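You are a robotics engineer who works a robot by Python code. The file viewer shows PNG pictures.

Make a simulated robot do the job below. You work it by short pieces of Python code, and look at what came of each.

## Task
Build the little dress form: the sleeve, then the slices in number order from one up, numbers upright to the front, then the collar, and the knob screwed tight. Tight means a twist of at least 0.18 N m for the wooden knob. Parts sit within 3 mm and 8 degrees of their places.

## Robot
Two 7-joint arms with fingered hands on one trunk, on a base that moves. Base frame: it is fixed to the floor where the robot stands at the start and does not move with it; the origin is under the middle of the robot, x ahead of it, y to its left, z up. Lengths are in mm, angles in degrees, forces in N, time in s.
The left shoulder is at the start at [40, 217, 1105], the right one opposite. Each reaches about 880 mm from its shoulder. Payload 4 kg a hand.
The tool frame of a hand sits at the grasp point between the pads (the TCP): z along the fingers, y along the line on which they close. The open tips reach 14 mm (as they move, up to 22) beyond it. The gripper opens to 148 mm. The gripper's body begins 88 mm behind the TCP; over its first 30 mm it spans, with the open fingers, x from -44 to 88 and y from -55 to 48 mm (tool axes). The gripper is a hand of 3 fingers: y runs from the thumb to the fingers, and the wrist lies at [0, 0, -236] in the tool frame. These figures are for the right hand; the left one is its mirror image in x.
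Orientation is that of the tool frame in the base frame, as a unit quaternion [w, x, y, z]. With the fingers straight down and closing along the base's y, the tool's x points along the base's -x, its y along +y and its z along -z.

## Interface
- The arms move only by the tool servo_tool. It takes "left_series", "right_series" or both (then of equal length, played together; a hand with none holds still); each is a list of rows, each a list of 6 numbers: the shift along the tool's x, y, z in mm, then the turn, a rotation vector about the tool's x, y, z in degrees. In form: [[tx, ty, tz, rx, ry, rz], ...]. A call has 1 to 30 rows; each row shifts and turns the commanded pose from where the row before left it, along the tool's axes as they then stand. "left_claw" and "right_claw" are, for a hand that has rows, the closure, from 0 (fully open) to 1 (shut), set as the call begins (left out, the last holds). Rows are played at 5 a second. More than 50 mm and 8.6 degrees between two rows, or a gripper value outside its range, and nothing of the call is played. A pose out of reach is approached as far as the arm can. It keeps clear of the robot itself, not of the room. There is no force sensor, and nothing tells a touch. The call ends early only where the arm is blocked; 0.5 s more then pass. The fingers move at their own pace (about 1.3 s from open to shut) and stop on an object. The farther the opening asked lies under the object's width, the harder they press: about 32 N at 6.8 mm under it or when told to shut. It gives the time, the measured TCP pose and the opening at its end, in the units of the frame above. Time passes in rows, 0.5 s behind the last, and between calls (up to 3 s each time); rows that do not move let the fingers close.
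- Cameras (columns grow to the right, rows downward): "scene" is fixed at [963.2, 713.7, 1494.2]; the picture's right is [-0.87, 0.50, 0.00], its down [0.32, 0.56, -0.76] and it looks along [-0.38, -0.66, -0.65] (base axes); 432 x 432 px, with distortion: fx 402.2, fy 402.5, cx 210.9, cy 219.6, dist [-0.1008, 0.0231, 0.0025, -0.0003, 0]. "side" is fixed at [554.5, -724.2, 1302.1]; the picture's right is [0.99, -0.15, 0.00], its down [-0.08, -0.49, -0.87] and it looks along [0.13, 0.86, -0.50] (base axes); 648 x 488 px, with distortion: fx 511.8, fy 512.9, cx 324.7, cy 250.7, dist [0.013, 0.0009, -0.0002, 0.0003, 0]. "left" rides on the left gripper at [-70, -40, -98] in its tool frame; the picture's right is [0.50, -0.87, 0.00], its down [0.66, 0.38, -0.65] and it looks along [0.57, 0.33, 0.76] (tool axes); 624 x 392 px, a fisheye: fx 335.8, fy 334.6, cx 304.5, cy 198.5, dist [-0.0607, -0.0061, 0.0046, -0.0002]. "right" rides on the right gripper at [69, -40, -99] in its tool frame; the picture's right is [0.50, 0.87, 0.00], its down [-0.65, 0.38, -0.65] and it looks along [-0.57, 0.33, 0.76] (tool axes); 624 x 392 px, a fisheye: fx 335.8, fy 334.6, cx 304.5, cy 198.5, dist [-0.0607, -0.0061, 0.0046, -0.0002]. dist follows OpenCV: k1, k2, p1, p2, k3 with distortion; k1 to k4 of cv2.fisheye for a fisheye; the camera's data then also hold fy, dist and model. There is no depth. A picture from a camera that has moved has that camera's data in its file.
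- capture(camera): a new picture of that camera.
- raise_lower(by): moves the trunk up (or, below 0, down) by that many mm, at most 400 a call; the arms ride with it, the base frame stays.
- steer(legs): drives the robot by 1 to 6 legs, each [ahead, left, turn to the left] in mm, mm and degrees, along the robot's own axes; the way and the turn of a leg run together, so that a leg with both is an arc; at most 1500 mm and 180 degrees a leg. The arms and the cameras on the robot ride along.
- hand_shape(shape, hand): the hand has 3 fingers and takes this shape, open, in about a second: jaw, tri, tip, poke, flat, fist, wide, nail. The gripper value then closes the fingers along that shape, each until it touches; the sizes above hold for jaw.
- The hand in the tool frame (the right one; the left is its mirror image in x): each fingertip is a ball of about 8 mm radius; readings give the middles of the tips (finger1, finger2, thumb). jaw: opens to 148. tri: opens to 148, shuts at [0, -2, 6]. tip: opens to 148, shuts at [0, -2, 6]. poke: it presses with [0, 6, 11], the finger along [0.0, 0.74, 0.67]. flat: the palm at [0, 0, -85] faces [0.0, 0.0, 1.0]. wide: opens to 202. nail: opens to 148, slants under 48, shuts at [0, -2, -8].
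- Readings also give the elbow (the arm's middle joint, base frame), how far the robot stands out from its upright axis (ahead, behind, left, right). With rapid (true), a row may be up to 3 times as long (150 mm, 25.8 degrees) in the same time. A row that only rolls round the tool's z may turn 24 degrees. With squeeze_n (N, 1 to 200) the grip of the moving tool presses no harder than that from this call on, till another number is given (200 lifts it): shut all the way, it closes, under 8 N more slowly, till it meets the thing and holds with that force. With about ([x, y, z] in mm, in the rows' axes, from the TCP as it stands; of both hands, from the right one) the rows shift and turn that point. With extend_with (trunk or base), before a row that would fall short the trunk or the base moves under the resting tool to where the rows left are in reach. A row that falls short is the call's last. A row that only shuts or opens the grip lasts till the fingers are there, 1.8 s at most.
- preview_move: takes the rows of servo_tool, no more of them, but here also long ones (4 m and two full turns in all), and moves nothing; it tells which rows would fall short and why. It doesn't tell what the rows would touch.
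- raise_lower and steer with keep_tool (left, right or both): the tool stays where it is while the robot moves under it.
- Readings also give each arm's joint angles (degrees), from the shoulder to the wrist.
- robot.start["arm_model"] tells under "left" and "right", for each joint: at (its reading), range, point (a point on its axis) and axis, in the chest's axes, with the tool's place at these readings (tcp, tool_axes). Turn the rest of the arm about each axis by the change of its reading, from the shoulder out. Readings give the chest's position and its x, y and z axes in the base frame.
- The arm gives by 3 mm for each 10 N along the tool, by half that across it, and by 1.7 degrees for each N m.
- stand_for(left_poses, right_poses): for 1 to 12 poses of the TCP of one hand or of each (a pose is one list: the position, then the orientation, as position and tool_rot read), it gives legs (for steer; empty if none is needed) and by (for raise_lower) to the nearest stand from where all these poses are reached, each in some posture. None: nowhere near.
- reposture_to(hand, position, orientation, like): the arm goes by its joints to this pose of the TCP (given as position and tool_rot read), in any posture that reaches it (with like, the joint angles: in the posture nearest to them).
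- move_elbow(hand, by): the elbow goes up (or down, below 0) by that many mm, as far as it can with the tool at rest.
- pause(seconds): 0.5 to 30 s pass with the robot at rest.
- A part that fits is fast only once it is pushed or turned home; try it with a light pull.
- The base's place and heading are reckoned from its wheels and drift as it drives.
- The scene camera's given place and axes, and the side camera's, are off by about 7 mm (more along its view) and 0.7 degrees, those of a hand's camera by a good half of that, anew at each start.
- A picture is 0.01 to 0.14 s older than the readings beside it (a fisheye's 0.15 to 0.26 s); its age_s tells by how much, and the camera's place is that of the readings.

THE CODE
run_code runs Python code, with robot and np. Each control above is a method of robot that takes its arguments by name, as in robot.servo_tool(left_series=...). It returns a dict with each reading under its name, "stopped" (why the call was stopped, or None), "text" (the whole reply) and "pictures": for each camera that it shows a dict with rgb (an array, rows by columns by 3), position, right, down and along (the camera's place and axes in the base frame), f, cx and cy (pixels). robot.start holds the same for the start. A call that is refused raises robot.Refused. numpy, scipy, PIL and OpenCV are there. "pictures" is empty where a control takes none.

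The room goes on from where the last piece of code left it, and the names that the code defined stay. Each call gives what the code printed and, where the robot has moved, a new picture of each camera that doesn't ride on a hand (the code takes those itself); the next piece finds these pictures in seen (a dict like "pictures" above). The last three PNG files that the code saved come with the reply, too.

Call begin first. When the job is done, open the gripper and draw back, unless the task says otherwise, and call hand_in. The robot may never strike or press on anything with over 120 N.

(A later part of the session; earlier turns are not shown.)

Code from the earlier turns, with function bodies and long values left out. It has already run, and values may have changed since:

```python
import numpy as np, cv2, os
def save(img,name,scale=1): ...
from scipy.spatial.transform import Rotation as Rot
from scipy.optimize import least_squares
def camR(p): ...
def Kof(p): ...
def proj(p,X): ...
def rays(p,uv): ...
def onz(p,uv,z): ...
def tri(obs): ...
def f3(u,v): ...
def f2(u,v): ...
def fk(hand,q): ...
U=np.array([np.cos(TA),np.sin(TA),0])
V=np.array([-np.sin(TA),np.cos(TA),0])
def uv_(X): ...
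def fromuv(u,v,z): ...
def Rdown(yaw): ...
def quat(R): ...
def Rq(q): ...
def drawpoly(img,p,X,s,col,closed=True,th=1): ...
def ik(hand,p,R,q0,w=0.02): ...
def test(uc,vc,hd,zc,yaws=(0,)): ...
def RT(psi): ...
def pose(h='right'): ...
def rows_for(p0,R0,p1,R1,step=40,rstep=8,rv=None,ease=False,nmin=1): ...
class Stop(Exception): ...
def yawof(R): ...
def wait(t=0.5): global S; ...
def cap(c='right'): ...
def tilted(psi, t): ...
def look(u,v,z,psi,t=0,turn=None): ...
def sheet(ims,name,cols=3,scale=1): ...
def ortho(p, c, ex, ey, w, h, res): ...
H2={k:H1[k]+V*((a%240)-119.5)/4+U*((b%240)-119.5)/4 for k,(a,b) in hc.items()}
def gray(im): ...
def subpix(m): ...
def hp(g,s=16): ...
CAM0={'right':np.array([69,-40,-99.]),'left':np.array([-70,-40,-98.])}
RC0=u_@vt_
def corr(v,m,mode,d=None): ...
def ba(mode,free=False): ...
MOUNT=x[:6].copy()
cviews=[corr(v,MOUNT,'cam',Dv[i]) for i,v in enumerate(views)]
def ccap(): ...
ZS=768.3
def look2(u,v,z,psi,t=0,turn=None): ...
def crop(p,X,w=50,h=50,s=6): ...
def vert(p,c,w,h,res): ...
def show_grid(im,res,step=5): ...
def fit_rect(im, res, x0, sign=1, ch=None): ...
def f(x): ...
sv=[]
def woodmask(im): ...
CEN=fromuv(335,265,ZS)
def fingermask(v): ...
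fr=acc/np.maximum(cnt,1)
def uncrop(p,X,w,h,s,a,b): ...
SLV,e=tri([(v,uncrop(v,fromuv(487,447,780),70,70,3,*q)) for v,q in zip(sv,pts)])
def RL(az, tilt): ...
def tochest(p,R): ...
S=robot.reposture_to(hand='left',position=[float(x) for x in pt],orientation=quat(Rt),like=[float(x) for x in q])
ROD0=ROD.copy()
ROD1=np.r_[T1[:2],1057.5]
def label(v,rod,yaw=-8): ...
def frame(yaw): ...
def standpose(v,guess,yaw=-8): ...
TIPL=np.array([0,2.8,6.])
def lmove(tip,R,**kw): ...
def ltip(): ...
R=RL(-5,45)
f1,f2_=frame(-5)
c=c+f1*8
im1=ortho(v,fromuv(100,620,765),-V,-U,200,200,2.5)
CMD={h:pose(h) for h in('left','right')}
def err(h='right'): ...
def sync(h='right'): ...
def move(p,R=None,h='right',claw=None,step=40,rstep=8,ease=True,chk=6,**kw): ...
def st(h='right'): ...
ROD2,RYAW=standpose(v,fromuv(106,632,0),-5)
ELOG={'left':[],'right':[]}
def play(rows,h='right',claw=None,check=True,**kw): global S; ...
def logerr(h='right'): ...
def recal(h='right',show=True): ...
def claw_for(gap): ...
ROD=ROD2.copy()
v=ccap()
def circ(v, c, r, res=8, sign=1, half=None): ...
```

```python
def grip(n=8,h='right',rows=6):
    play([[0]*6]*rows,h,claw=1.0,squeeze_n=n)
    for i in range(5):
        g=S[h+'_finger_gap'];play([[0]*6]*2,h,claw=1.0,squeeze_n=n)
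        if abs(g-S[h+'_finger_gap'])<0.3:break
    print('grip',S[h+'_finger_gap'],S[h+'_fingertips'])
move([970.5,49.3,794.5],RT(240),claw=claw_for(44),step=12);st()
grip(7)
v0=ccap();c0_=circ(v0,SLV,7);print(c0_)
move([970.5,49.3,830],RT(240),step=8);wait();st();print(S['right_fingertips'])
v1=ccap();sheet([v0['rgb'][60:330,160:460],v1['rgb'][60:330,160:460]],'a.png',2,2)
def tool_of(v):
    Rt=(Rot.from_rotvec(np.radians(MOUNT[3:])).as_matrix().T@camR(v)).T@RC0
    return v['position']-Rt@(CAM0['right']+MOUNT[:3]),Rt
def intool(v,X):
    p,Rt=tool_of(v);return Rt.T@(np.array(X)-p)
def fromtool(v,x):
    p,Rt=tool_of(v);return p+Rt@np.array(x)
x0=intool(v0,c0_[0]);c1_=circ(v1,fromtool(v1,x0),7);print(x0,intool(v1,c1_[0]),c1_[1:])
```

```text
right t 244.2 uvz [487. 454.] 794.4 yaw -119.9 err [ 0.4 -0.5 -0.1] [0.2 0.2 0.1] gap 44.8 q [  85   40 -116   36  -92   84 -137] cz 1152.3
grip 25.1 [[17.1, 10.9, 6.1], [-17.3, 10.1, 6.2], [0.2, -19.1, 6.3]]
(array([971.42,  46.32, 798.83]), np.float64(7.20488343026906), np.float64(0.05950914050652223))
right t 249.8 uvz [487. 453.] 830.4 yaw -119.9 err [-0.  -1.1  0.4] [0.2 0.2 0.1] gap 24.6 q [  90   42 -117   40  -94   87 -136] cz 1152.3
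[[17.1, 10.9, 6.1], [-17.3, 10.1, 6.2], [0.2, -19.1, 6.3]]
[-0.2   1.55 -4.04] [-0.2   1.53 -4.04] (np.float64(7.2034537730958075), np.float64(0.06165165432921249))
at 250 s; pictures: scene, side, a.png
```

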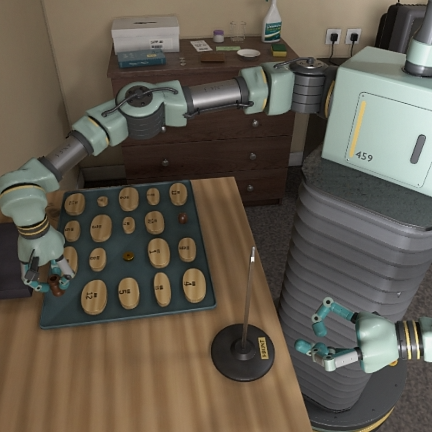

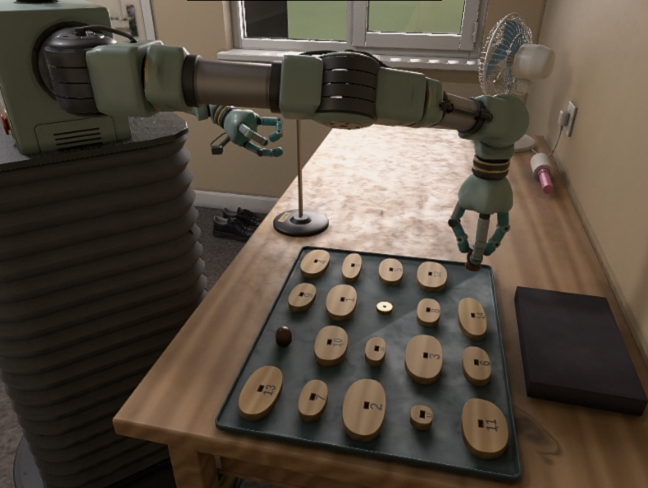

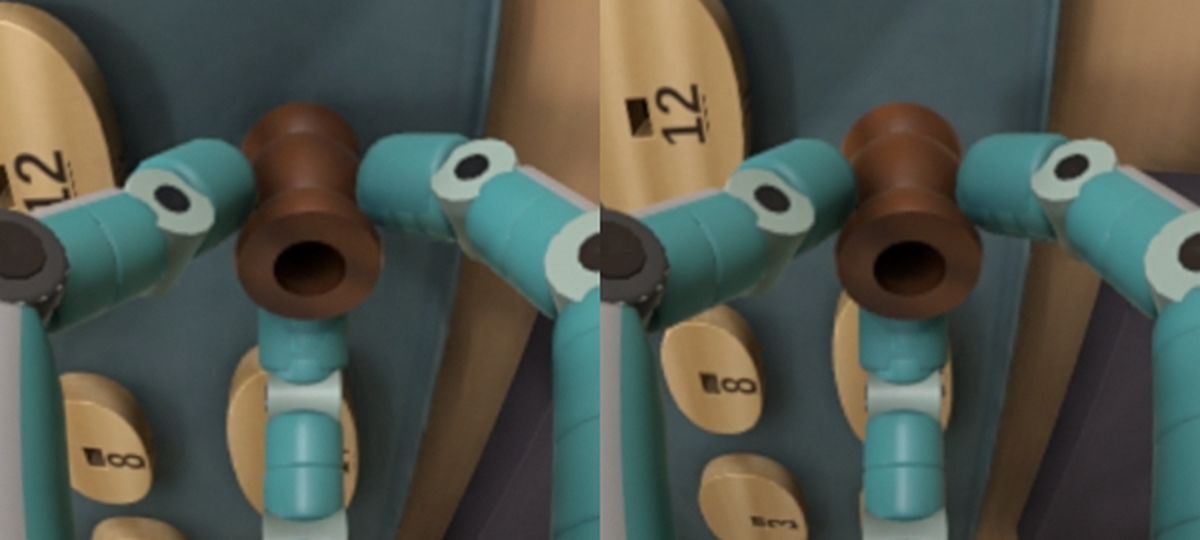

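```python
move([960,60,1000],RT(240));move(np.r_[ROD[:2],1140]+U*60-V*60,RT(265));move(np.r_[ROD[:2],1104],RT(265),step=20);st()
f1,f2_=frame(RYAW)
lmove(np.r_[ROD[:2],1000]-f1*60+f2_*75,RL(-15,5));st('left');wait()
v=ccap();vl=cap('left');save(v['rgb'],'right.png',1.2);save(vl['rgb'],'left.png',1.5)
print(proj(vl,ROD))
```

```text
right t 257.8 uvz [103. 631.] 1104.5 yaw -94.5 err [-0.  -5.1  0.5] [ 0.2 -0.   0.5] gap 24.8 q [ 126   26 -105   99  -92  104  -94] cz 1149.2
left t 260.3 uvz [ 44. 717.] 997.6 yaw -105.7 err [-0.3 -1.3 -0.1] [ 0.2  0.2 -0.4] gap 0.2 q [ 43  45 -58 129  42 -27  32] cz 1149.2
[[149.31  84.95]]
at 261 s; pictures: scene, side, right.png, left.png
```

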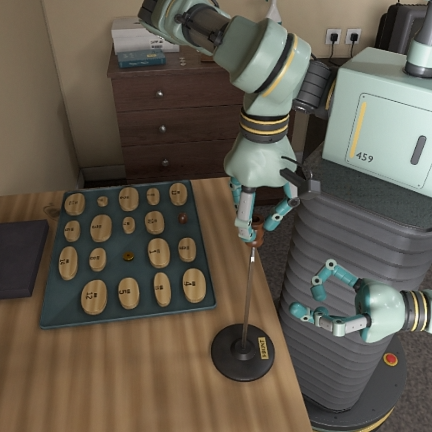

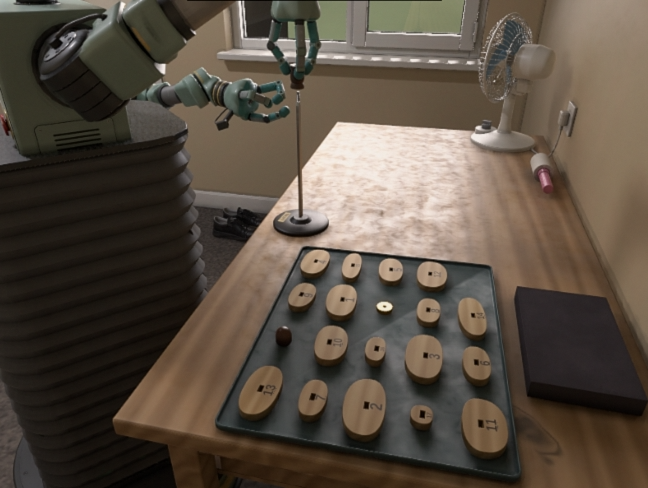

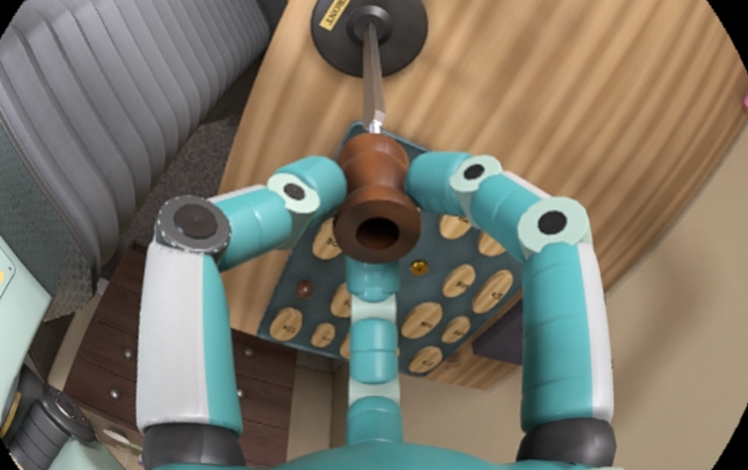

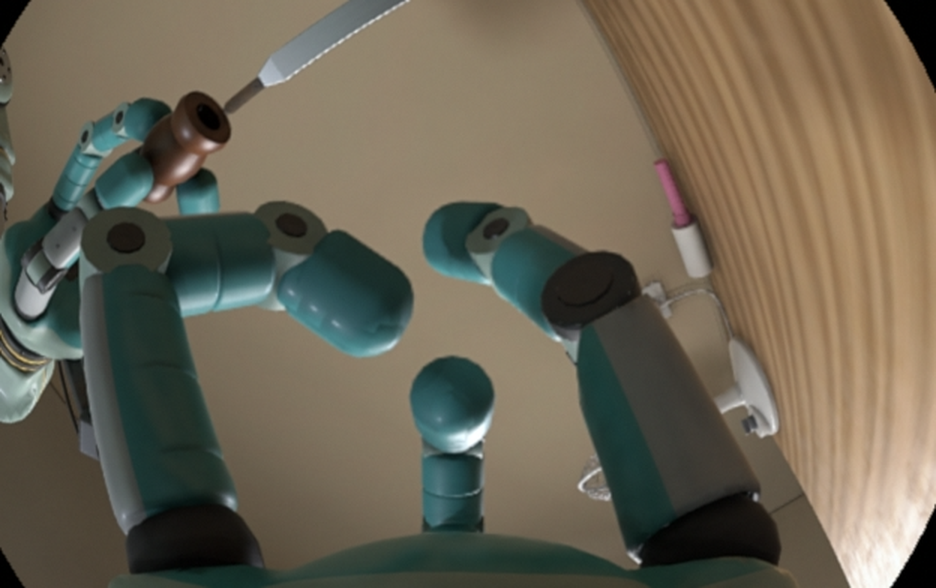

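```python
Z=np.array([0,0,1.])
def logerr(h='right'): ELOG[h].append([CMD[h][0].copy(),CMD[h][1].copy(),*pose(h)]);ELOG[h][:]=ELOG[h][-14:]
def recal(h='right',show=False):
    L=ELOG[h];c=CMD[h][0].copy()
    def f(x):
        Q=Rot.from_rotvec(np.radians(x[3:])).as_matrix()
        return np.concatenate([np.r_[(Q@(pc-c)+c+x[:3]-pm)/0.8,np.degrees(Rot.from_matrix(Q@Rc@Rm.T).as_rotvec())/0.3] for pc,Rc,pm,Rm in L])
    s=least_squares(f,np.zeros(6));x=s.x;Q=Rot.from_rotvec(np.radians(x[3:])).as_matrix()
    for e in L:e[0]=Q@(e[0]-c)+c+x[:3];e[1]=Q@e[1]
    CMD[h]=(c+x[:3],Q@CMD[h][1])
    if show:print('recal',h,len(L),x,'rms',s.fun.std())
ELOG={'left':[],'right':[]}
logerr();ELOG['right'].append([np.array([970.5,49.3,830]),RT(240),np.array([970.5,49.3,830.4])-1.1*V,Rot.from_rotvec(np.radians([.2,.2,.1])).as_matrix()@RT(240)]);recal(show=True)
move(np.r_[ROD[:2],1104],RT(265));st()
def obspose(az,z=985,back=60,side=72,tilt=0):
    a,b=frame(az);return np.r_[ROD[:2],z]-a*back+b*side,RL(az,tilt)
def swing(az0,az1,**kw):
    rows=[];pp,Rp=CMD['left']
    for az in np.linspace(az0,az1,int(abs(az1-az0)/6)+2)[1:]:
        t,R=obspose(az,**kw);p=t-R@TIPL;rows+=rows_for(pp,Rp,p,R);pp,Rp=p,R
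    return rows
lmove(*obspose(-10));wait();vA=cap('left');st('left')
rows=swing(-10,-62);print(robot.preview_move(left_series=rows)['text'])
play(rows,'left');wait();vB=cap('left');st('left');st()
sheet([vA['rgb'],vB['rgb']],'left.png',2)
sheet([show_grid(vert(w,ROD,50,70,8)[0],8) for w in(vA,vB)],'a.png',2)
```

```text
recal right 2 [-1.69 -4.    1.1   0.19  0.03  0.29] rms 0.4786891388094236
right t 261.5 uvz [103. 637.] 1101.9 yaw -95.1 err [-0.1  0.4 -2.1] [ 0.1  0.1 -0.1] gap 26.0 q [ 125   25 -105   99  -92  104  -94] cz 1149.6
left t 262.9 uvz [ 51. 719.] 982.6 yaw -84.1 err [ 0.  -0.1  0.4] [0.  0.1 0. ] gap 0.2 q [ 31  39 -50 128  31 -27  33] cz 1149.6
every row is in reach
left fingertips at the last pose, as now bent (base frame): [[725.0, 464.0, 992.0], [759.0, 468.0, 992.0], [746.0, 428.0, 982.0]]
left t 265.8 uvz [136. 728.] 982.4 yaw -65.2 err [ 0.7 -0.4  0.2] [-0.   0.1 -0.1] gap 0.2 q [  85   17 -118   56   -3   86   36] cz 1149.3
right t 265.8 uvz [104. 636.] 1101.9 yaw -95.1 err [ 0.5 -0.9 -2.1] [ 0.1  0.1 -0.1] gap 26.0 q [ 125   25 -105   99  -92  104  -94] cz 1149.3
at 266 s; pictures: scene, side, left.png, a.png
```

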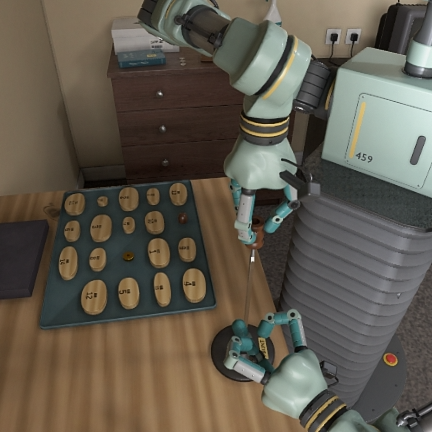

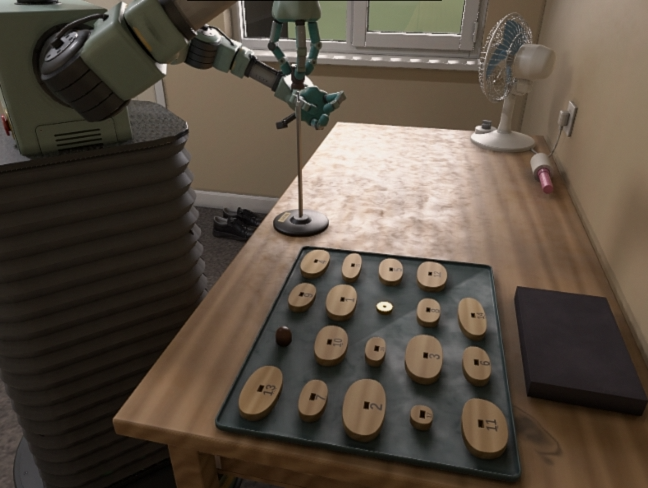

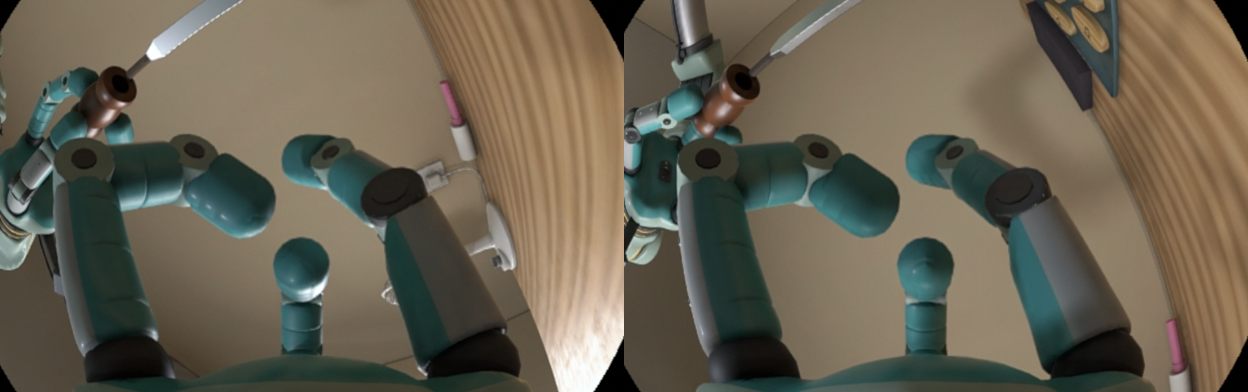

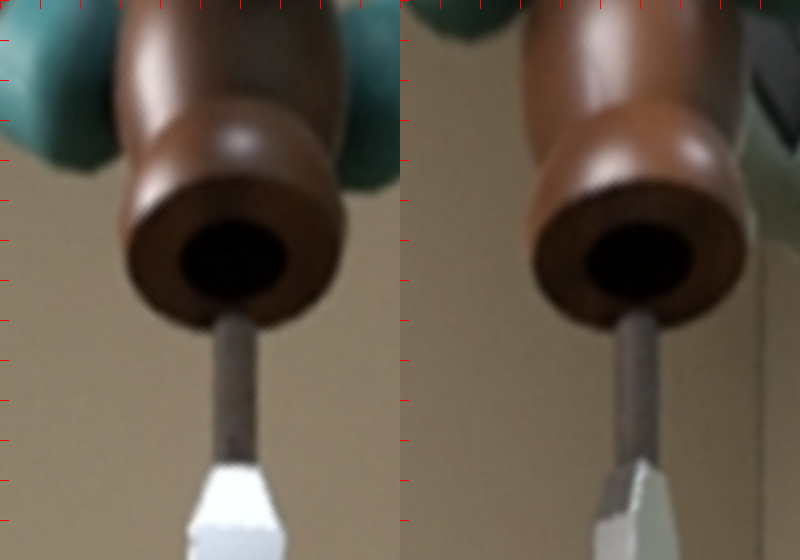

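```python
play(swing(-62,-10),'left');wait()
ims=[]
def lshot(zc=1030,w=50,h=130,res=4,v=None):
    v=v or cap('left');return show_grid(vert(v,np.r_[ROD[:2],zc],w,h,res)[0],res)
ims.append(lshot())
for z in (1080,1066,1056,1035):
    move(np.r_[ROD[:2],z],RT(265),step=4);wait();st();ims.append(lshot())
sheet(ims,'a.png',5)
```

```text
right t 271.6 uvz [103. 636.] 1078.2 yaw -95.2 err [-0.2 -0.  -1.8] [ 0.   0.2 -0.2] gap 26.0 q [ 123   26 -106  101  -93  102  -91] cz 1149.7
right t 273.9 uvz [104. 636.] 1065.4 yaw -95.2 err [ 0.6 -0.3 -0.6] [ 0.   0.2 -0.2] gap 26.0 q [ 121   26 -106  102  -94  100  -90] cz 1149.7
right t 275.8 uvz [104. 637.] 1054.8 yaw -95.2 err [ 0.8  0.6 -1.2] [ 0.   0.2 -0.2] gap 26.0 q [ 120   26 -106  103  -94   99  -89] cz 1149.7
right t 278.5 uvz [104. 636.] 1034.1 yaw -95.2 err [ 1.1 -0.7 -0.9] [ 0.   0.2 -0.2] gap 26.1 q [ 118   26 -106  104  -96   97  -86] cz 1149.7
at 278 s; pictures: scene, side, a.png
```

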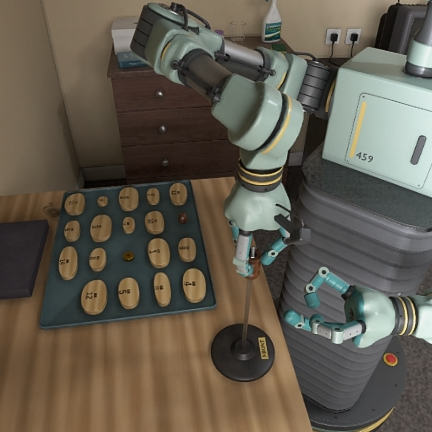

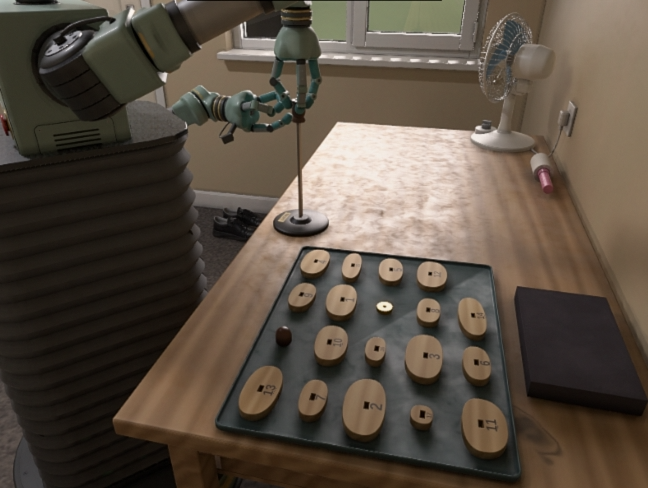

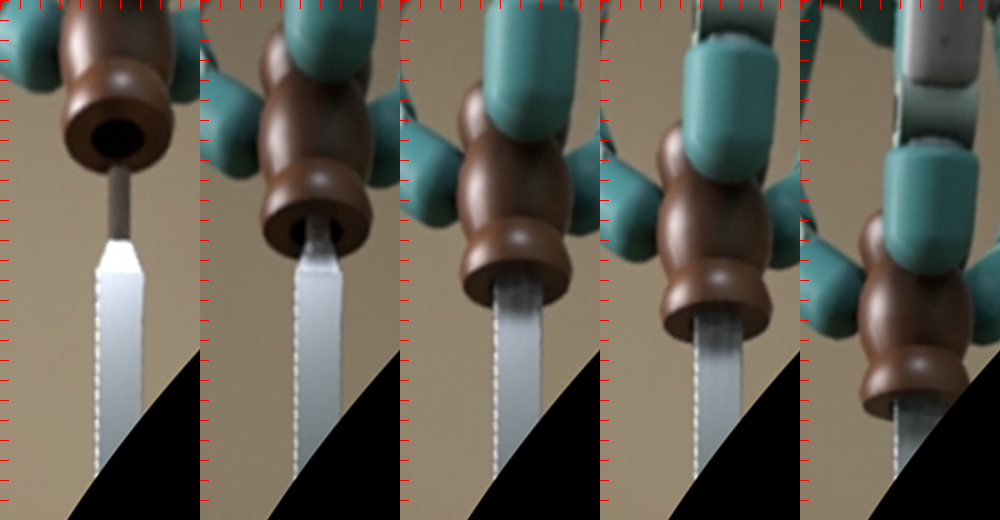

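```python
logerr('left');recal('left',True)
f1,f2_=frame(RYAW)
def lift_pose(z,r=14.5,tilt=15,side=0): 
    f1,f2_=frame(RYAW);return np.r_[ROD[:2],z]-f1*r+f2_*side,RL(RYAW,tilt)
lmove(*lift_pose(975,70,10));logerr('left');lmove(*lift_pose(978,25),step=10);logerr('left');recal('left');lmove(*lift_pose(980),step=3);wait();st('left');st()
vl=cap('left');v=ccap()
sheet([vl['rgb'],v['rgb']],'a.png',2,1.2)
save(cv2.resize(cap('side')['rgb'][60:180,210:340],None,fx=5,fy=5,interpolation=cv2.INTER_CUBIC),'b.png')
```

```text
recal left 1 [ 0.17 -0.29 -1.6   0.11 -0.03  0.01] rms 5.893820592400855e-16
left t 284.1 uvz [ 82. 638.] 979.1 yaw -95.3 err [-0.1 -0.6  0.3] [ 0.  -0.1  0.2] gap 0.2 q [ 33  18 -50 137  39 -78  48] cz 1149.7
right t 284.1 uvz [104. 635.] 1034.1 yaw -95.2 err [ 1.5 -1.1 -0.9] [ 0.   0.2 -0.2] gap 24.7 q [ 118   26 -106  104  -96   97  -86] cz 1149.7
at 284 s; pictures: scene, side, a.png, b.png
```

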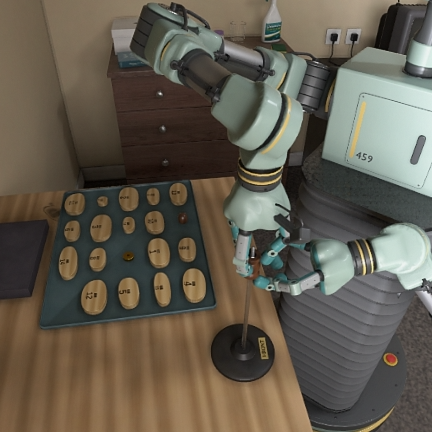

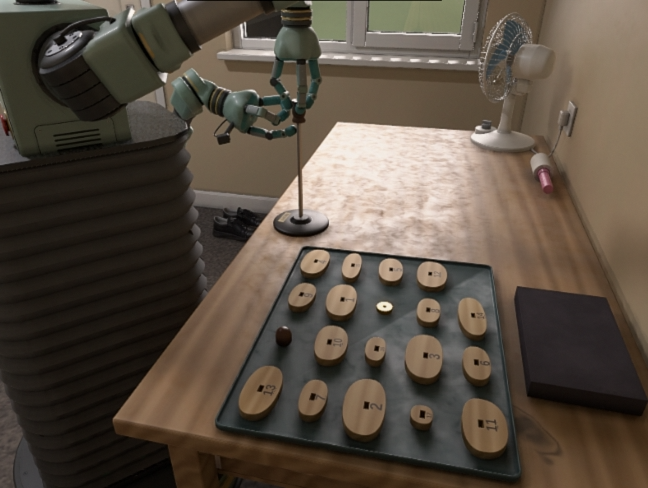

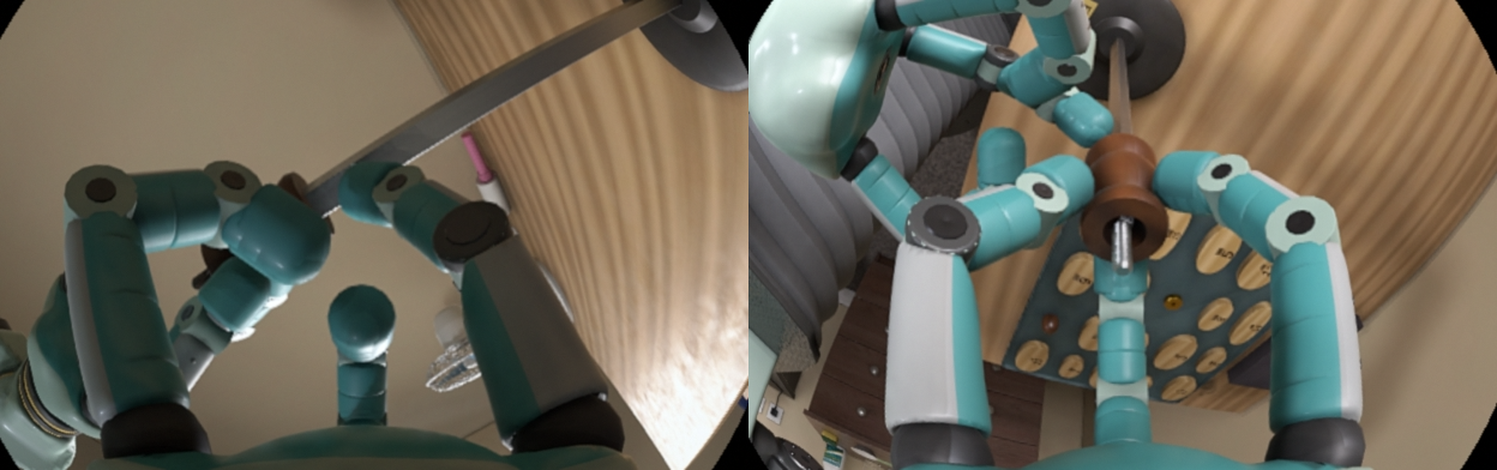

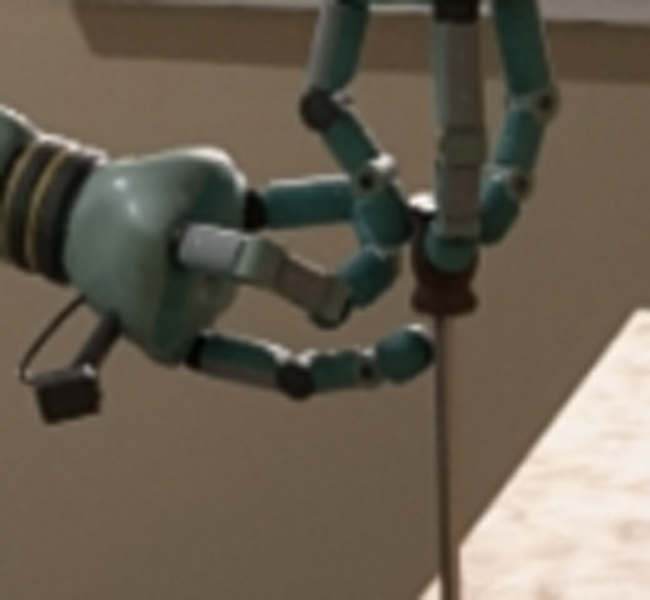

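```python
def release(g0,g1,h='right'):
    for g in (g0+4,g0+9,g1):
        play([[0]*6]*2,h,claw=claw_for(min(g,g1)))
move(np.r_[ROD[:2],1030],RT(265),step=3)
release(25,50)
a=cap('side')['rgb']
move(np.r_[ROD[:2],1100],RT(265),step=15,claw=claw_for(80))
def lpath(poses,step=12):
    rows=[];pp,Rp=CMD['left']
    for t,R in poses:
        p=t-R@TIPL;rows+=rows_for(pp,Rp,p,R,step=step,rstep=4);pp,Rp=p,R
    play(rows,'left')
lpath([lift_pose(976),lift_pose(880,tilt=28)]);st('left')
b=cap('side')['rgb']
lpath([lift_pose(800,tilt=45),lift_pose(790,tilt=45)],step=10);lmove(*lift_pose(783,tilt=45),step=3);st('left')
c_=cap('side')['rgb']
sheet([cv2.resize(m[70:250,220:340],None,fx=3.5,fy=3.5,interpolation=cv2.INTER_CUBIC) for m in(a,b,c_)],'a.png',3)
save(cap('left')['rgb'],'left.png')
```

```text
left t 293.1 uvz [ 83. 638.] 880.4 yaw -95.2 err [ 0.6 -0.3  0.1] [0.1 0.1 0.2] gap 0.2 q [ 31  19 -55 129  41 -79  46] cz 1149.7
left t 297.4 uvz [ 82. 640.] 786.4 yaw -95.4 err [-0.8  1.5  1.1] [0.2 0.3 0. ] gap 0.2 q [ 33  16 -60 118  49 -88  48] cz 1148.6
at 297 s; pictures: scene, side, a.png, left.png
```

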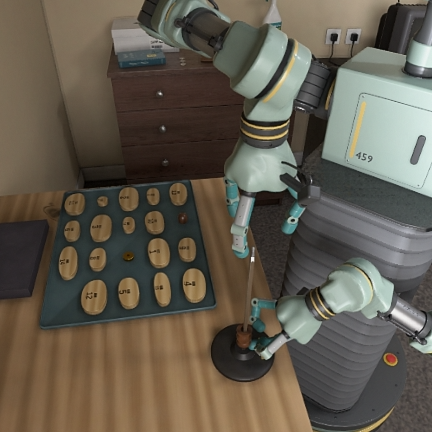

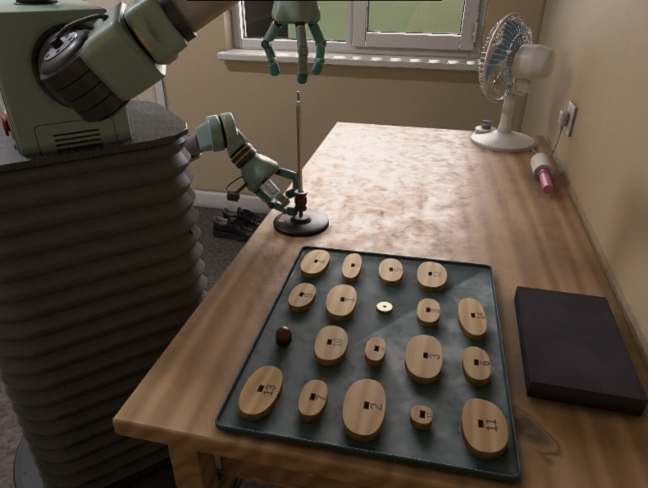

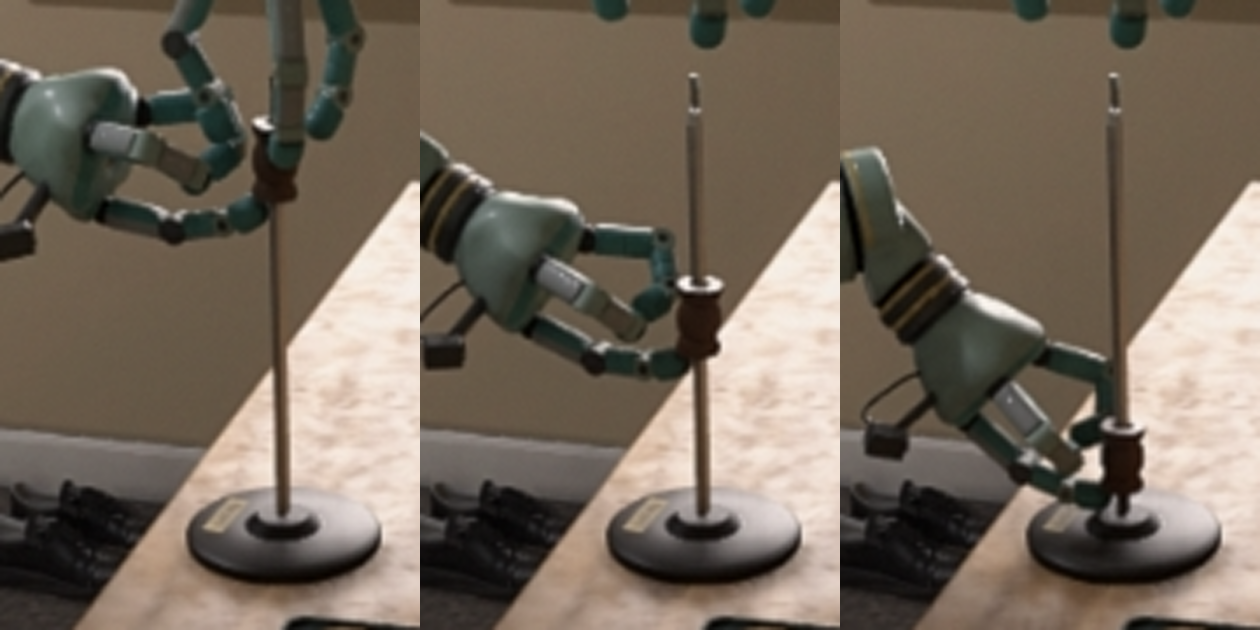

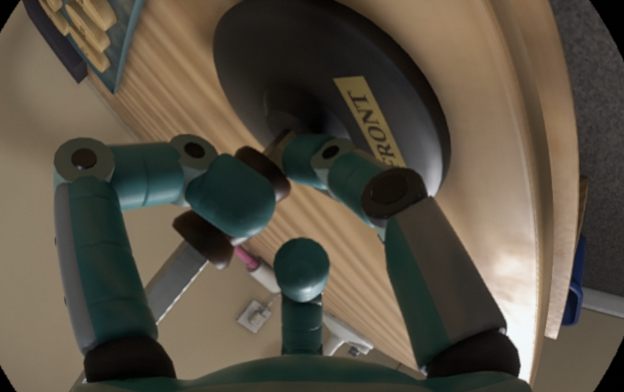

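```python
lmove(*lift_pose(782,30,45),step=3);lmove(*lift_pose(795,60,45),step=10)
PARK=lambda:(fromuv(20,740,960),RL(-25,10))
lmove(*PARK());logerr('left');recal('left')
# outlines
def px2w(x,y): return CEN+np.multiply.outer((x-539.5)/2,V)+np.multiply.outer((y-419.5)/2,U)
m=(fr>0.86).astype(np.uint8);m=cv2.morphologyEx(m,cv2.MORPH_OPEN,np.ones((5,5),np.uint8))
cs=cv2.findContours(m,cv2.RETR_LIST,cv2.CHAIN_APPROX_NONE)[0]
SL={}
def sup(a,bf,bb,nf,nb,t):
    c,s=np.cos(t),np.sin(t);n=np.where(s>0,nf,nb);b=np.where(s>0,bf,bb)
    return (abs(c/a)**n+abs(s/b)**n)**(-1/n)
for k in range(1,18):
    d=H2[k]-CEN;pt=(float(d@V*2+539.5),float(d@U*2+419.5))
    cc=[c for c in cs if 1500<cv2.contourArea(c)<40000 and cv2.pointPolygonTest(c,pt,False)>0][0][:,0,:]
    # hole from best views
    res_=[]
    for v in cviews+sv:
        dd=H2[k]-v['position'];q=proj(v,np.r_[H2[k][:2],ZS])[0]
        if np.linalg.norm(dd)>300 or not(15<q[0]<609 and 15<q[1]<377) or fingermask(v)[int(q[1])-12:int(q[1])+12,int(q[0])-12:int(q[0])+12].any():continue
        im=ortho(v,np.r_[H2[k][:2],ZS],V,U,30,24,6);g=gray(im)
        T=np.ones((60,96),np.float32);T[10:50,10:86]=0;x,y,s=subpix(cv2.matchTemplate(g,T,cv2.TM_CCOEFF_NORMED))
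        xx,e=fit_rect(im,6,[(x+47.5-89.5)/6,(y+29.5-71.5)/6,12.6,6.6,0])
        if abs(xx[2]-12.6)<.9 and abs(xx[3]-6.6)<.9:res_.append(xx)
    hx=np.median(res_,0);hole=np.r_[H2[k][:2],ZS]+V*hx[0]+U*hx[1]
    W=px2w(cc[:,0],cc[:,1])-hole;Pn=np.c_[W@V,W@U]
    def f(x):
        a=np.radians(x[0]);Q=(Pn-[x[6],0])@np.array([[np.cos(a),-np.sin(a)],[np.sin(a),np.cos(a)]]);Q=Q-[0,x[7]]
        return np.r_[np.hypot(*Q.T)-sup(x[1],x[2],x[3],x[4],x[5],np.arctan2(Q[:,1],Q[:,0])),x[6]*3,x[7]*.3]
    s=least_squares(f,[hx[4],40,22,22,2.4,2.4,0,0],loss='soft_l1',f_scale=.5)
    SL[k]=dict(hole=hole,yaw=-s.x[0],par=s.x[1:6],off=s.x[7],hyaw=-hx[4])
    print(k,uv_(hole),len(res_),'hole wh',hx[2:4],'hyaw %.1f'%-hx[4],'yaw %.1f'%-s.x[0],s.x[1:],'rms %.2f'%s.fun.std())
```

```text
1 [260. 332.] 4 hole wh [12.81  6.59] hyaw 3.0 yaw 4.3 [48.25 25.49 27.45  2.36  2.27 -0.29 -0.27] rms 0.20
numpy/_core/fromnumeric.py:3860: RuntimeWarning: Mean of empty slice.
  return _methods._mean(a, axis=axis, dtype=dtype,
numpy/_core/_methods.py:144: RuntimeWarning: invalid value encountered in scalar divide
  ret = ret.dtype.type(ret / rcount)
Traceback (most recent call last):
  File "code40", line 25, in <module>
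    hx=np.median(res_,0);hole=np.r_[H2[k][:2],ZS]+V*hx[0]+U*hx[1]
                                                    ~~^^^
IndexError: invalid index to scalar variable.
at 304 s; pictures: scene, side
```

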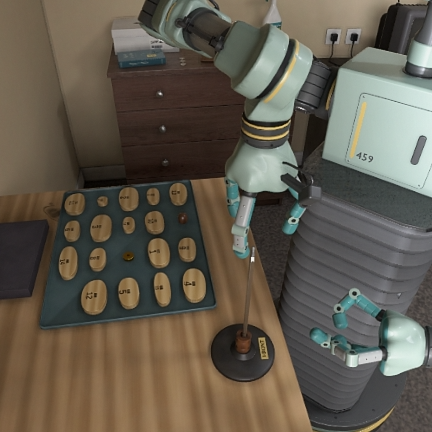

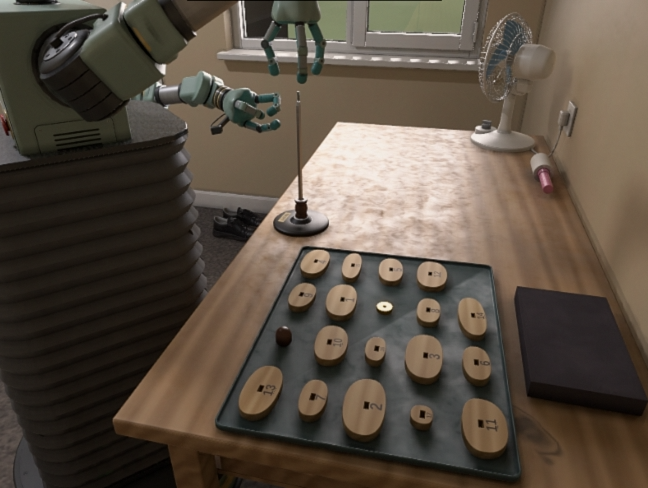

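```python
def findhole(v,c,yaw=0,res=6,search=7):
    e1,e2=frame(yaw)
    im=ortho(v,c,e2,e1,16+2*search,10+2*search,res);g=gray(im);H,W=g.shape
    T=np.ones((10*res,16*res),np.float32);T[int(1.7*res):int(8.3*res),int(1.7*res):int(14.3*res)]=0
    x,y,s=subpix(cv2.matchTemplate(g,T,cv2.TM_CCOEFF_NORMED))
    xx,e=fit_rect(im,res,[(x+(T.shape[1]-1)/2-(W-1)/2)/res,(y+(T.shape[0]-1)/2-(H-1)/2)/res,12.6,6.6,0])
    return np.array(c)+e2*xx[0]+e1*xx[1],yaw-xx[4],xx[2:4],e,s
for k in range(1,18):
    d=H2[k]-CEN;pt=(float(d@V*2+539.5),float(d@U*2+419.5))
    cc=[c for c in cs if 1500<cv2.contourArea(c)<40000 and cv2.pointPolygonTest(c,pt,False)>0][0][:,0,:]
    res_=[]
    for v in cviews+sv:
        dd=H2[k]-v['position'];q=proj(v,np.r_[H2[k][:2],ZS])[0]
        if np.linalg.norm(dd)>380 or not(15<q[0]<609 and 15<q[1]<377) or fingermask(v)[int(q[1])-6:int(q[1])+6,int(q[0])-6:int(q[0])+6].any():continue
        hh,yw,wh,e,s=findhole(v,np.r_[H2[k][:2],ZS])
        if abs(wh[0]-12.6)<1.2 and abs(wh[1]-6.6)<1.2:res_.append(np.r_[hh,yw,wh])
    hx=np.median(res_,0) if res_ else np.r_[H2[k][:2],ZS,0,0,0];hole=hx[:3]
    W=px2w(cc[:,0],cc[:,1])-hole;Pn=np.c_[W@V,W@U]
    def f(x):
        a=np.radians(x[0]);Q=(Pn-[x[6],0])@np.array([[np.cos(a),-np.sin(a)],[np.sin(a),np.cos(a)]]);Q=Q-[0,x[7]]
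        return np.r_[np.hypot(*Q.T)-sup(x[1],x[2],x[3],x[4],x[5],np.arctan2(Q[:,1],Q[:,0])),x[6]*3,x[7]*3]
    s=least_squares(f,[-hx[3],40,22,22,2.4,2.4,0,0],loss='soft_l1',f_scale=.5)
    SL[k]=dict(hole=hole,yaw=-s.x[0],par=s.x[1:6],off=s.x[7],hyaw=hx[3],cont=px2w(cc[:,0],cc[:,1]))
    print(k,uv_(hole),len(res_),'hole wh',hx[4:],'hyaw %.1f'%hx[3],'yaw %.1f'%-s.x[0],s.x[1:],'rms %.2f'%s.fun.std())
# slice thickness from oblique views of front faces
ims=[]
for k,v in((1,cviews[8]),(10,cviews[8]),(5,sv[0]),(12,sv[1])):
    e1,e2=frame(SL[k]['yaw']);c=SL[k]['hole']+e1*SL[k]['par'][1]
    for w in cviews+sv:
        dd=w['position']-c
        if dd@e1>60 and abs(dd@e2)<80 and len(ims)<6:
            q=proj(w,c)[0]
            if 15<q[0]<609 and 15<q[1]<377: ims.append(show_grid(ortho(w,c-Z*5,e2,-Z,30,40,7),7))
sheet(ims,'a.png',6)
```

```text
1 [260. 332.] 8 hole wh [12.54  6.43] hyaw 3.1 yaw 4.3 [48.25 25.16 27.77  2.34  2.29 -0.29 -0.06] rms 0.20
2 [338.  94.] 2 hole wh [12.34  6.41] hyaw 0.4 yaw 1.9 [51.17 25.91 32.01  2.35  2.31 -0.84  0.17] rms 0.22
3 [413. 214.] 5 hole wh [12.71  6.7 ] hyaw 2.3 yaw -0.2 [50.09 26.03 30.86  2.39  2.33 -0.42  0.03] rms 0.17
4 [182. 451.] 3 hole wh [12.66  6.04] hyaw 1.5 yaw 1.2 [46.5  26.51 28.59  2.66  2.27 -0.26  0.13] rms 1.03
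5 [334. 453.] 7 hole wh [12.46  6.26] hyaw 4.2 yaw 5.1 [40.83 22.18 23.19  2.44  2.33 -0.52  1.  ] rms 0.31
6 [489. 216.] 2 hole wh [12.58  6.58] hyaw 3.8 yaw 4.6 [37.27 20.45 21.81  2.36  2.05 -0.63 -0.1 ] rms 0.62
7 [263.  92.] 3 hole wh [12.61  6.46] hyaw 0.5 yaw 0.9 [33.73 18.22 18.66  2.27  2.54  0.49  2.02] rms 0.50
8 [412. 334.] 11 hole wh [12.76  6.64] hyaw -1.3 yaw -0.3 [34.64 20.94 17.58  2.46  2.33  0.19  0.01] rms 0.22
9 [184. 331.] 6 hole wh [12.73  6.71] hyaw -2.6 yaw -1.5 [38.25 25.65 21.09  2.35  2.21 -0.52  0.04] rms 0.38
10 [261. 212.] 6 hole wh [12.73  6.71] hyaw 3.1 yaw 4.1 [41.95 28.81 21.91  2.4   2.27 -0.04  0.12] rms 0.24
11 [490.  95.] 2 hole wh [12.75  6.71] hyaw 1.6 yaw 5.4 [43.49 32.43 25.67  2.32  2.4   1.12  2.05] rms 0.46
12 [411. 454.] 8 hole wh [12.75  6.72] hyaw 0.1 yaw 0.1 [44.9  31.78 24.    2.44  2.28 -0.44  0.13] rms 0.19
13 [188. 101.] 0 hole wh [0. 0.] hyaw 0.0 yaw -3.1 [46.55 27.38 26.29  2.54  2.37 -7.72  0.11] rms 1.27
14 [476. 330.] 2 hole wh [12.8   7.04] hyaw 1.3 yaw 5.1 [53.04 22.82 21.66  2.54  2.12  3.67  9.68] rms 1.46
15 [257. 442.] 0 hole wh [0. 0.] hyaw 0.0 yaw 3.6 [45.53 15.25 20.8   2.63  2.33  9.11  2.24] rms 1.43
16 [337. 213.] 6 hole wh [12.35  6.89] hyaw 1.4 yaw 0.5 [27.98 13.95 17.63  2.44  2.24 -0.58 -0.02] rms 0.29
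17 [414.  95.] 4 hole wh [12.36  6.7 ] hyaw -0.4 yaw -0.8 [16.3  13.82 15.99  2.27  2.22 -0.84  0.01] rms 0.25
at 304 s; pictures: a.png
```

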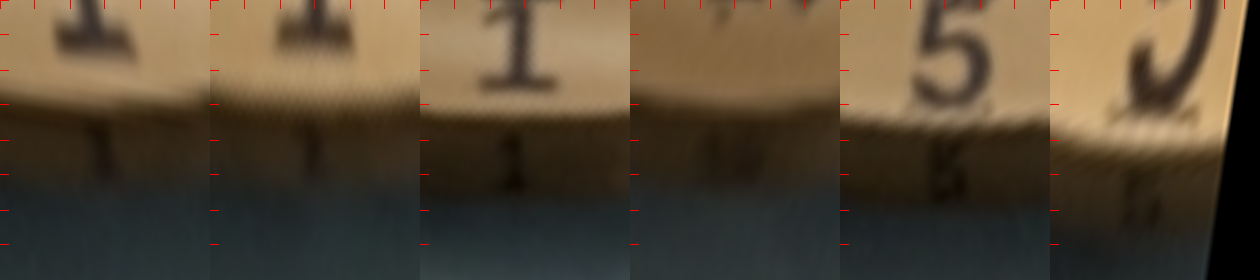

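```python
from scipy.ndimage import distance_transform_edt as edt, map_coordinates as mc
def w2px(X):
    d=np.atleast_2d(X)-CEN;return np.c_[d@V*2+539.5,d@U*2+419.5]
def maskof(cont):
    m=np.zeros((840,1080),np.uint8);cv2.fillPoly(m,[np.round(w2px(cont)*16).astype(np.int32)],1,shift=4);return m
COL=px2w(np.array(673.),np.array(422.));KNB=px2w(np.array(435.),np.array(116.))
rim=np.ones((840,1080),np.uint8);cv2.fillPoly(rim,[np.array([(76,58),(1026,42),(1038,792),(86,802)],np.int32)],0)
drim=edt(1-rim)/2
FD=np.array([[.866,.5],[-.866,.5],[0,-1.]])
def plan(k,psi,cont=None,present=None,cache={}):
    cont=SL[k]['cont'] if cont is None else cont
    key=(k,id(cont),str(present))
    if key not in cache:
        m=maskof(cont);sdf=cv2.GaussianBlur((edt(1-m)-edt(m))/2,(0,0),2)
        ob=np.zeros_like(m)
        for j in (present if present is not None else range(k+1,18)):ob|=maskof(SL[j]['cont'])
        for c,r in((COL,15),(KNB,14)):cv2.circle(ob,tuple(np.round(w2px(c)[0]).astype(int)),2*r,1,-1)
        cache.clear();cache[key]=(sdf,edt(1-ob)/2,np.gradient(sdf))
    sdf,dob,gr=cache[key];R=RT(psi);D=FD@R[:,:2].T
    at=lambda im,X:mc(im,w2px(X)[:,::-1].T,order=1,mode='nearest')
    c0=cont.mean(0)
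    s=least_squares(lambda x:at(sdf,c0+U*x[0]+V*x[1]+D*x[2])-8,[0,0,40.],diff_step=None,x_scale=1,jac='3-point')
    c=c0+U*s.x[0]+V*s.x[1];r=s.x[2];T=c+D*r
    N=at(gr[0],T)[:,None]*U+at(gr[1],T)[:,None]*V;N/=np.linalg.norm(N,axis=1)[:,None]
    mis=np.degrees(np.arccos(np.clip((N*D).sum(1),-1,1)))
    best=None
    for extra in np.arange(2.5,9,.5):
        T=c+D*(r+extra);own=(at(sdf,T)-8.5).min()
        oth=min((at(dob,T+D*2)-10).min(),(at(drim,T)-8).min())
        sc_=min(own,oth)
        if best is None or sc_>best[0]+.05:best=(sc_,extra,own,oth)
    return dict(c=c,r=r,mis=mis,clear=best[0],extra=best[1],own=best[2],oth=best[3],psi=psi)
for k in range(1,18):
    out=[]
    for psi in (90,270,0,180):
        g=plan(k,psi+SL[k]['yaw']);out.append('%3d: r%.0f clr%5.1f mis%2.0f'%(psi,g['r'],g['clear'],g['mis'].max()))
    print('%2d'%k,' | '.join(out))
```

```text
1  90: r42 clr  6.7 mis35 | 270: r42 clr -0.2 mis39 |   0: r40 clr -0.5 mis32 | 180: r40 clr  1.7 mis29
 2  90: r45 clr  4.8 mis34 | 270: r45 clr  1.5 mis35 |   0: r42 clr -8.0 mis28 | 180: r43 clr  1.8 mis30
 3  90: r44 clr  3.2 mis34 | 270: r45 clr  4.9 mis36 |   0: r42 clr  3.8 mis30 | 180: r42 clr  4.7 mis30
 4  90: r43 clr -3.0 mis35 | 270: r44 clr -8.0 mis37 |   0: r41 clr -8.0 mis31 | 180: r41 clr -8.0 mis37
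 5  90: r37 clr  4.0 mis32 | 270: r37 clr  6.7 mis36 |   0: r35 clr  5.1 mis27 | 180: r36 clr  0.0 mis33
 6  90: r34 clr -3.0 mis38 | 270: r35 clr  1.3 mis37 |   0: r34 clr -2.6 mis35 | 180: r34 clr -3.6 mis33
 7  90: r32 clr  6.6 mis37 | 270: r32 clr  4.5 mis38 |   0: r31 clr  3.3 mis36 | 180: r30 clr  5.3 mis31
 8  90: r33 clr  4.7 mis39 | 270: r33 clr  6.8 mis34 |   0: r31 clr  5.1 mis30 | 180: r31 clr  6.0 mis34
 9  90: r37 clr  2.0 mis32 | 270: r37 clr -4.5 mis31 |   0: r36 clr -3.6 mis29 | 180: r36 clr -4.2 mis31
10  90: r40 clr  3.6 mis37 | 270: r40 clr  7.0 mis29 |   0: r38 clr  5.8 mis27 | 180: r39 clr  4.3 mis28
11  90: r44 clr -8.0 mis30 | 270: r43 clr -8.0 mis24 |   0: r42 clr -8.0 mis25 | 180: r42 clr -8.0 mis26
12  90: r43 clr  6.5 mis33 | 270: r42 clr  7.1 mis31 |   0: r41 clr  6.9 mis29 | 180: r41 clr -3.5 mis22
13  90: r42 clr -4.8 mis37 | 270: r42 clr -8.0 mis20 |   0: r40 clr -8.0 mis27 | 180: r40 clr -8.0 mis36
14  90: r38 clr -3.4 mis49 | 270: r39 clr -2.4 mis51 |   0: r35 clr -3.9 mis33 | 180: r35 clr -2.5 mis34
15  90: r33 clr  5.6 mis52 | 270: r34 clr  4.9 mis55 |   0: r30 clr  6.6 mis34 | 180: r30 clr -4.9 mis33
16  90: r28 clr  7.1 mis31 | 270: r29 clr  6.9 mis32 |   0: r27 clr  6.9 mis30 | 180: r27 clr  6.9 mis30
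17  90: r24 clr  8.0 mis 5 | 270: r24 clr  7.9 mis 6 |   0: r24 clr  7.9 mis 7 | 180: r24 clr  7.9 mis 8
at 304 s; pictures: none, as the robot has not moved
```

```python
logerr();move(fromuv(220,480,1100),RT(200));logerr();move(fromuv(200,460,860),RT(120));logerr();recal(show=True)
wait();t1=ccap();st()
move(fromuv(185,455,830),RT(170));wait();t2=ccap();logerr()
move(fromuv(175,470,830),RT(290));wait();t3=ccap();logerr();recal(show=True)
ims=[]
for z in (758,763):
    for t in(t1,t2,t3):ims.append(show_grid(ortho(t,fromuv(180,465,z),V,U,120,90,4),4,10))
sheet(ims,'a.png',3)
```

```text
recal right 5 [-0.4   0.33 -0.22 -0.02 -0.03 -0.02] rms 0.5421708929648589
right t 310.3 uvz [200. 461.] 859.3 yaw 119.9 err [ 0.2  1.2 -0.5] [-0.1 -0.3 -0.1] gap 78.7 q [  99   59 -113  123 -121   89   54] cz 1152.2
recal right 7 [-0.21 -0.45 -0.11 -0.06  0.04 -0.  ] rms 0.6861185610145398
at 318 s; pictures: scene, side, a.png
```

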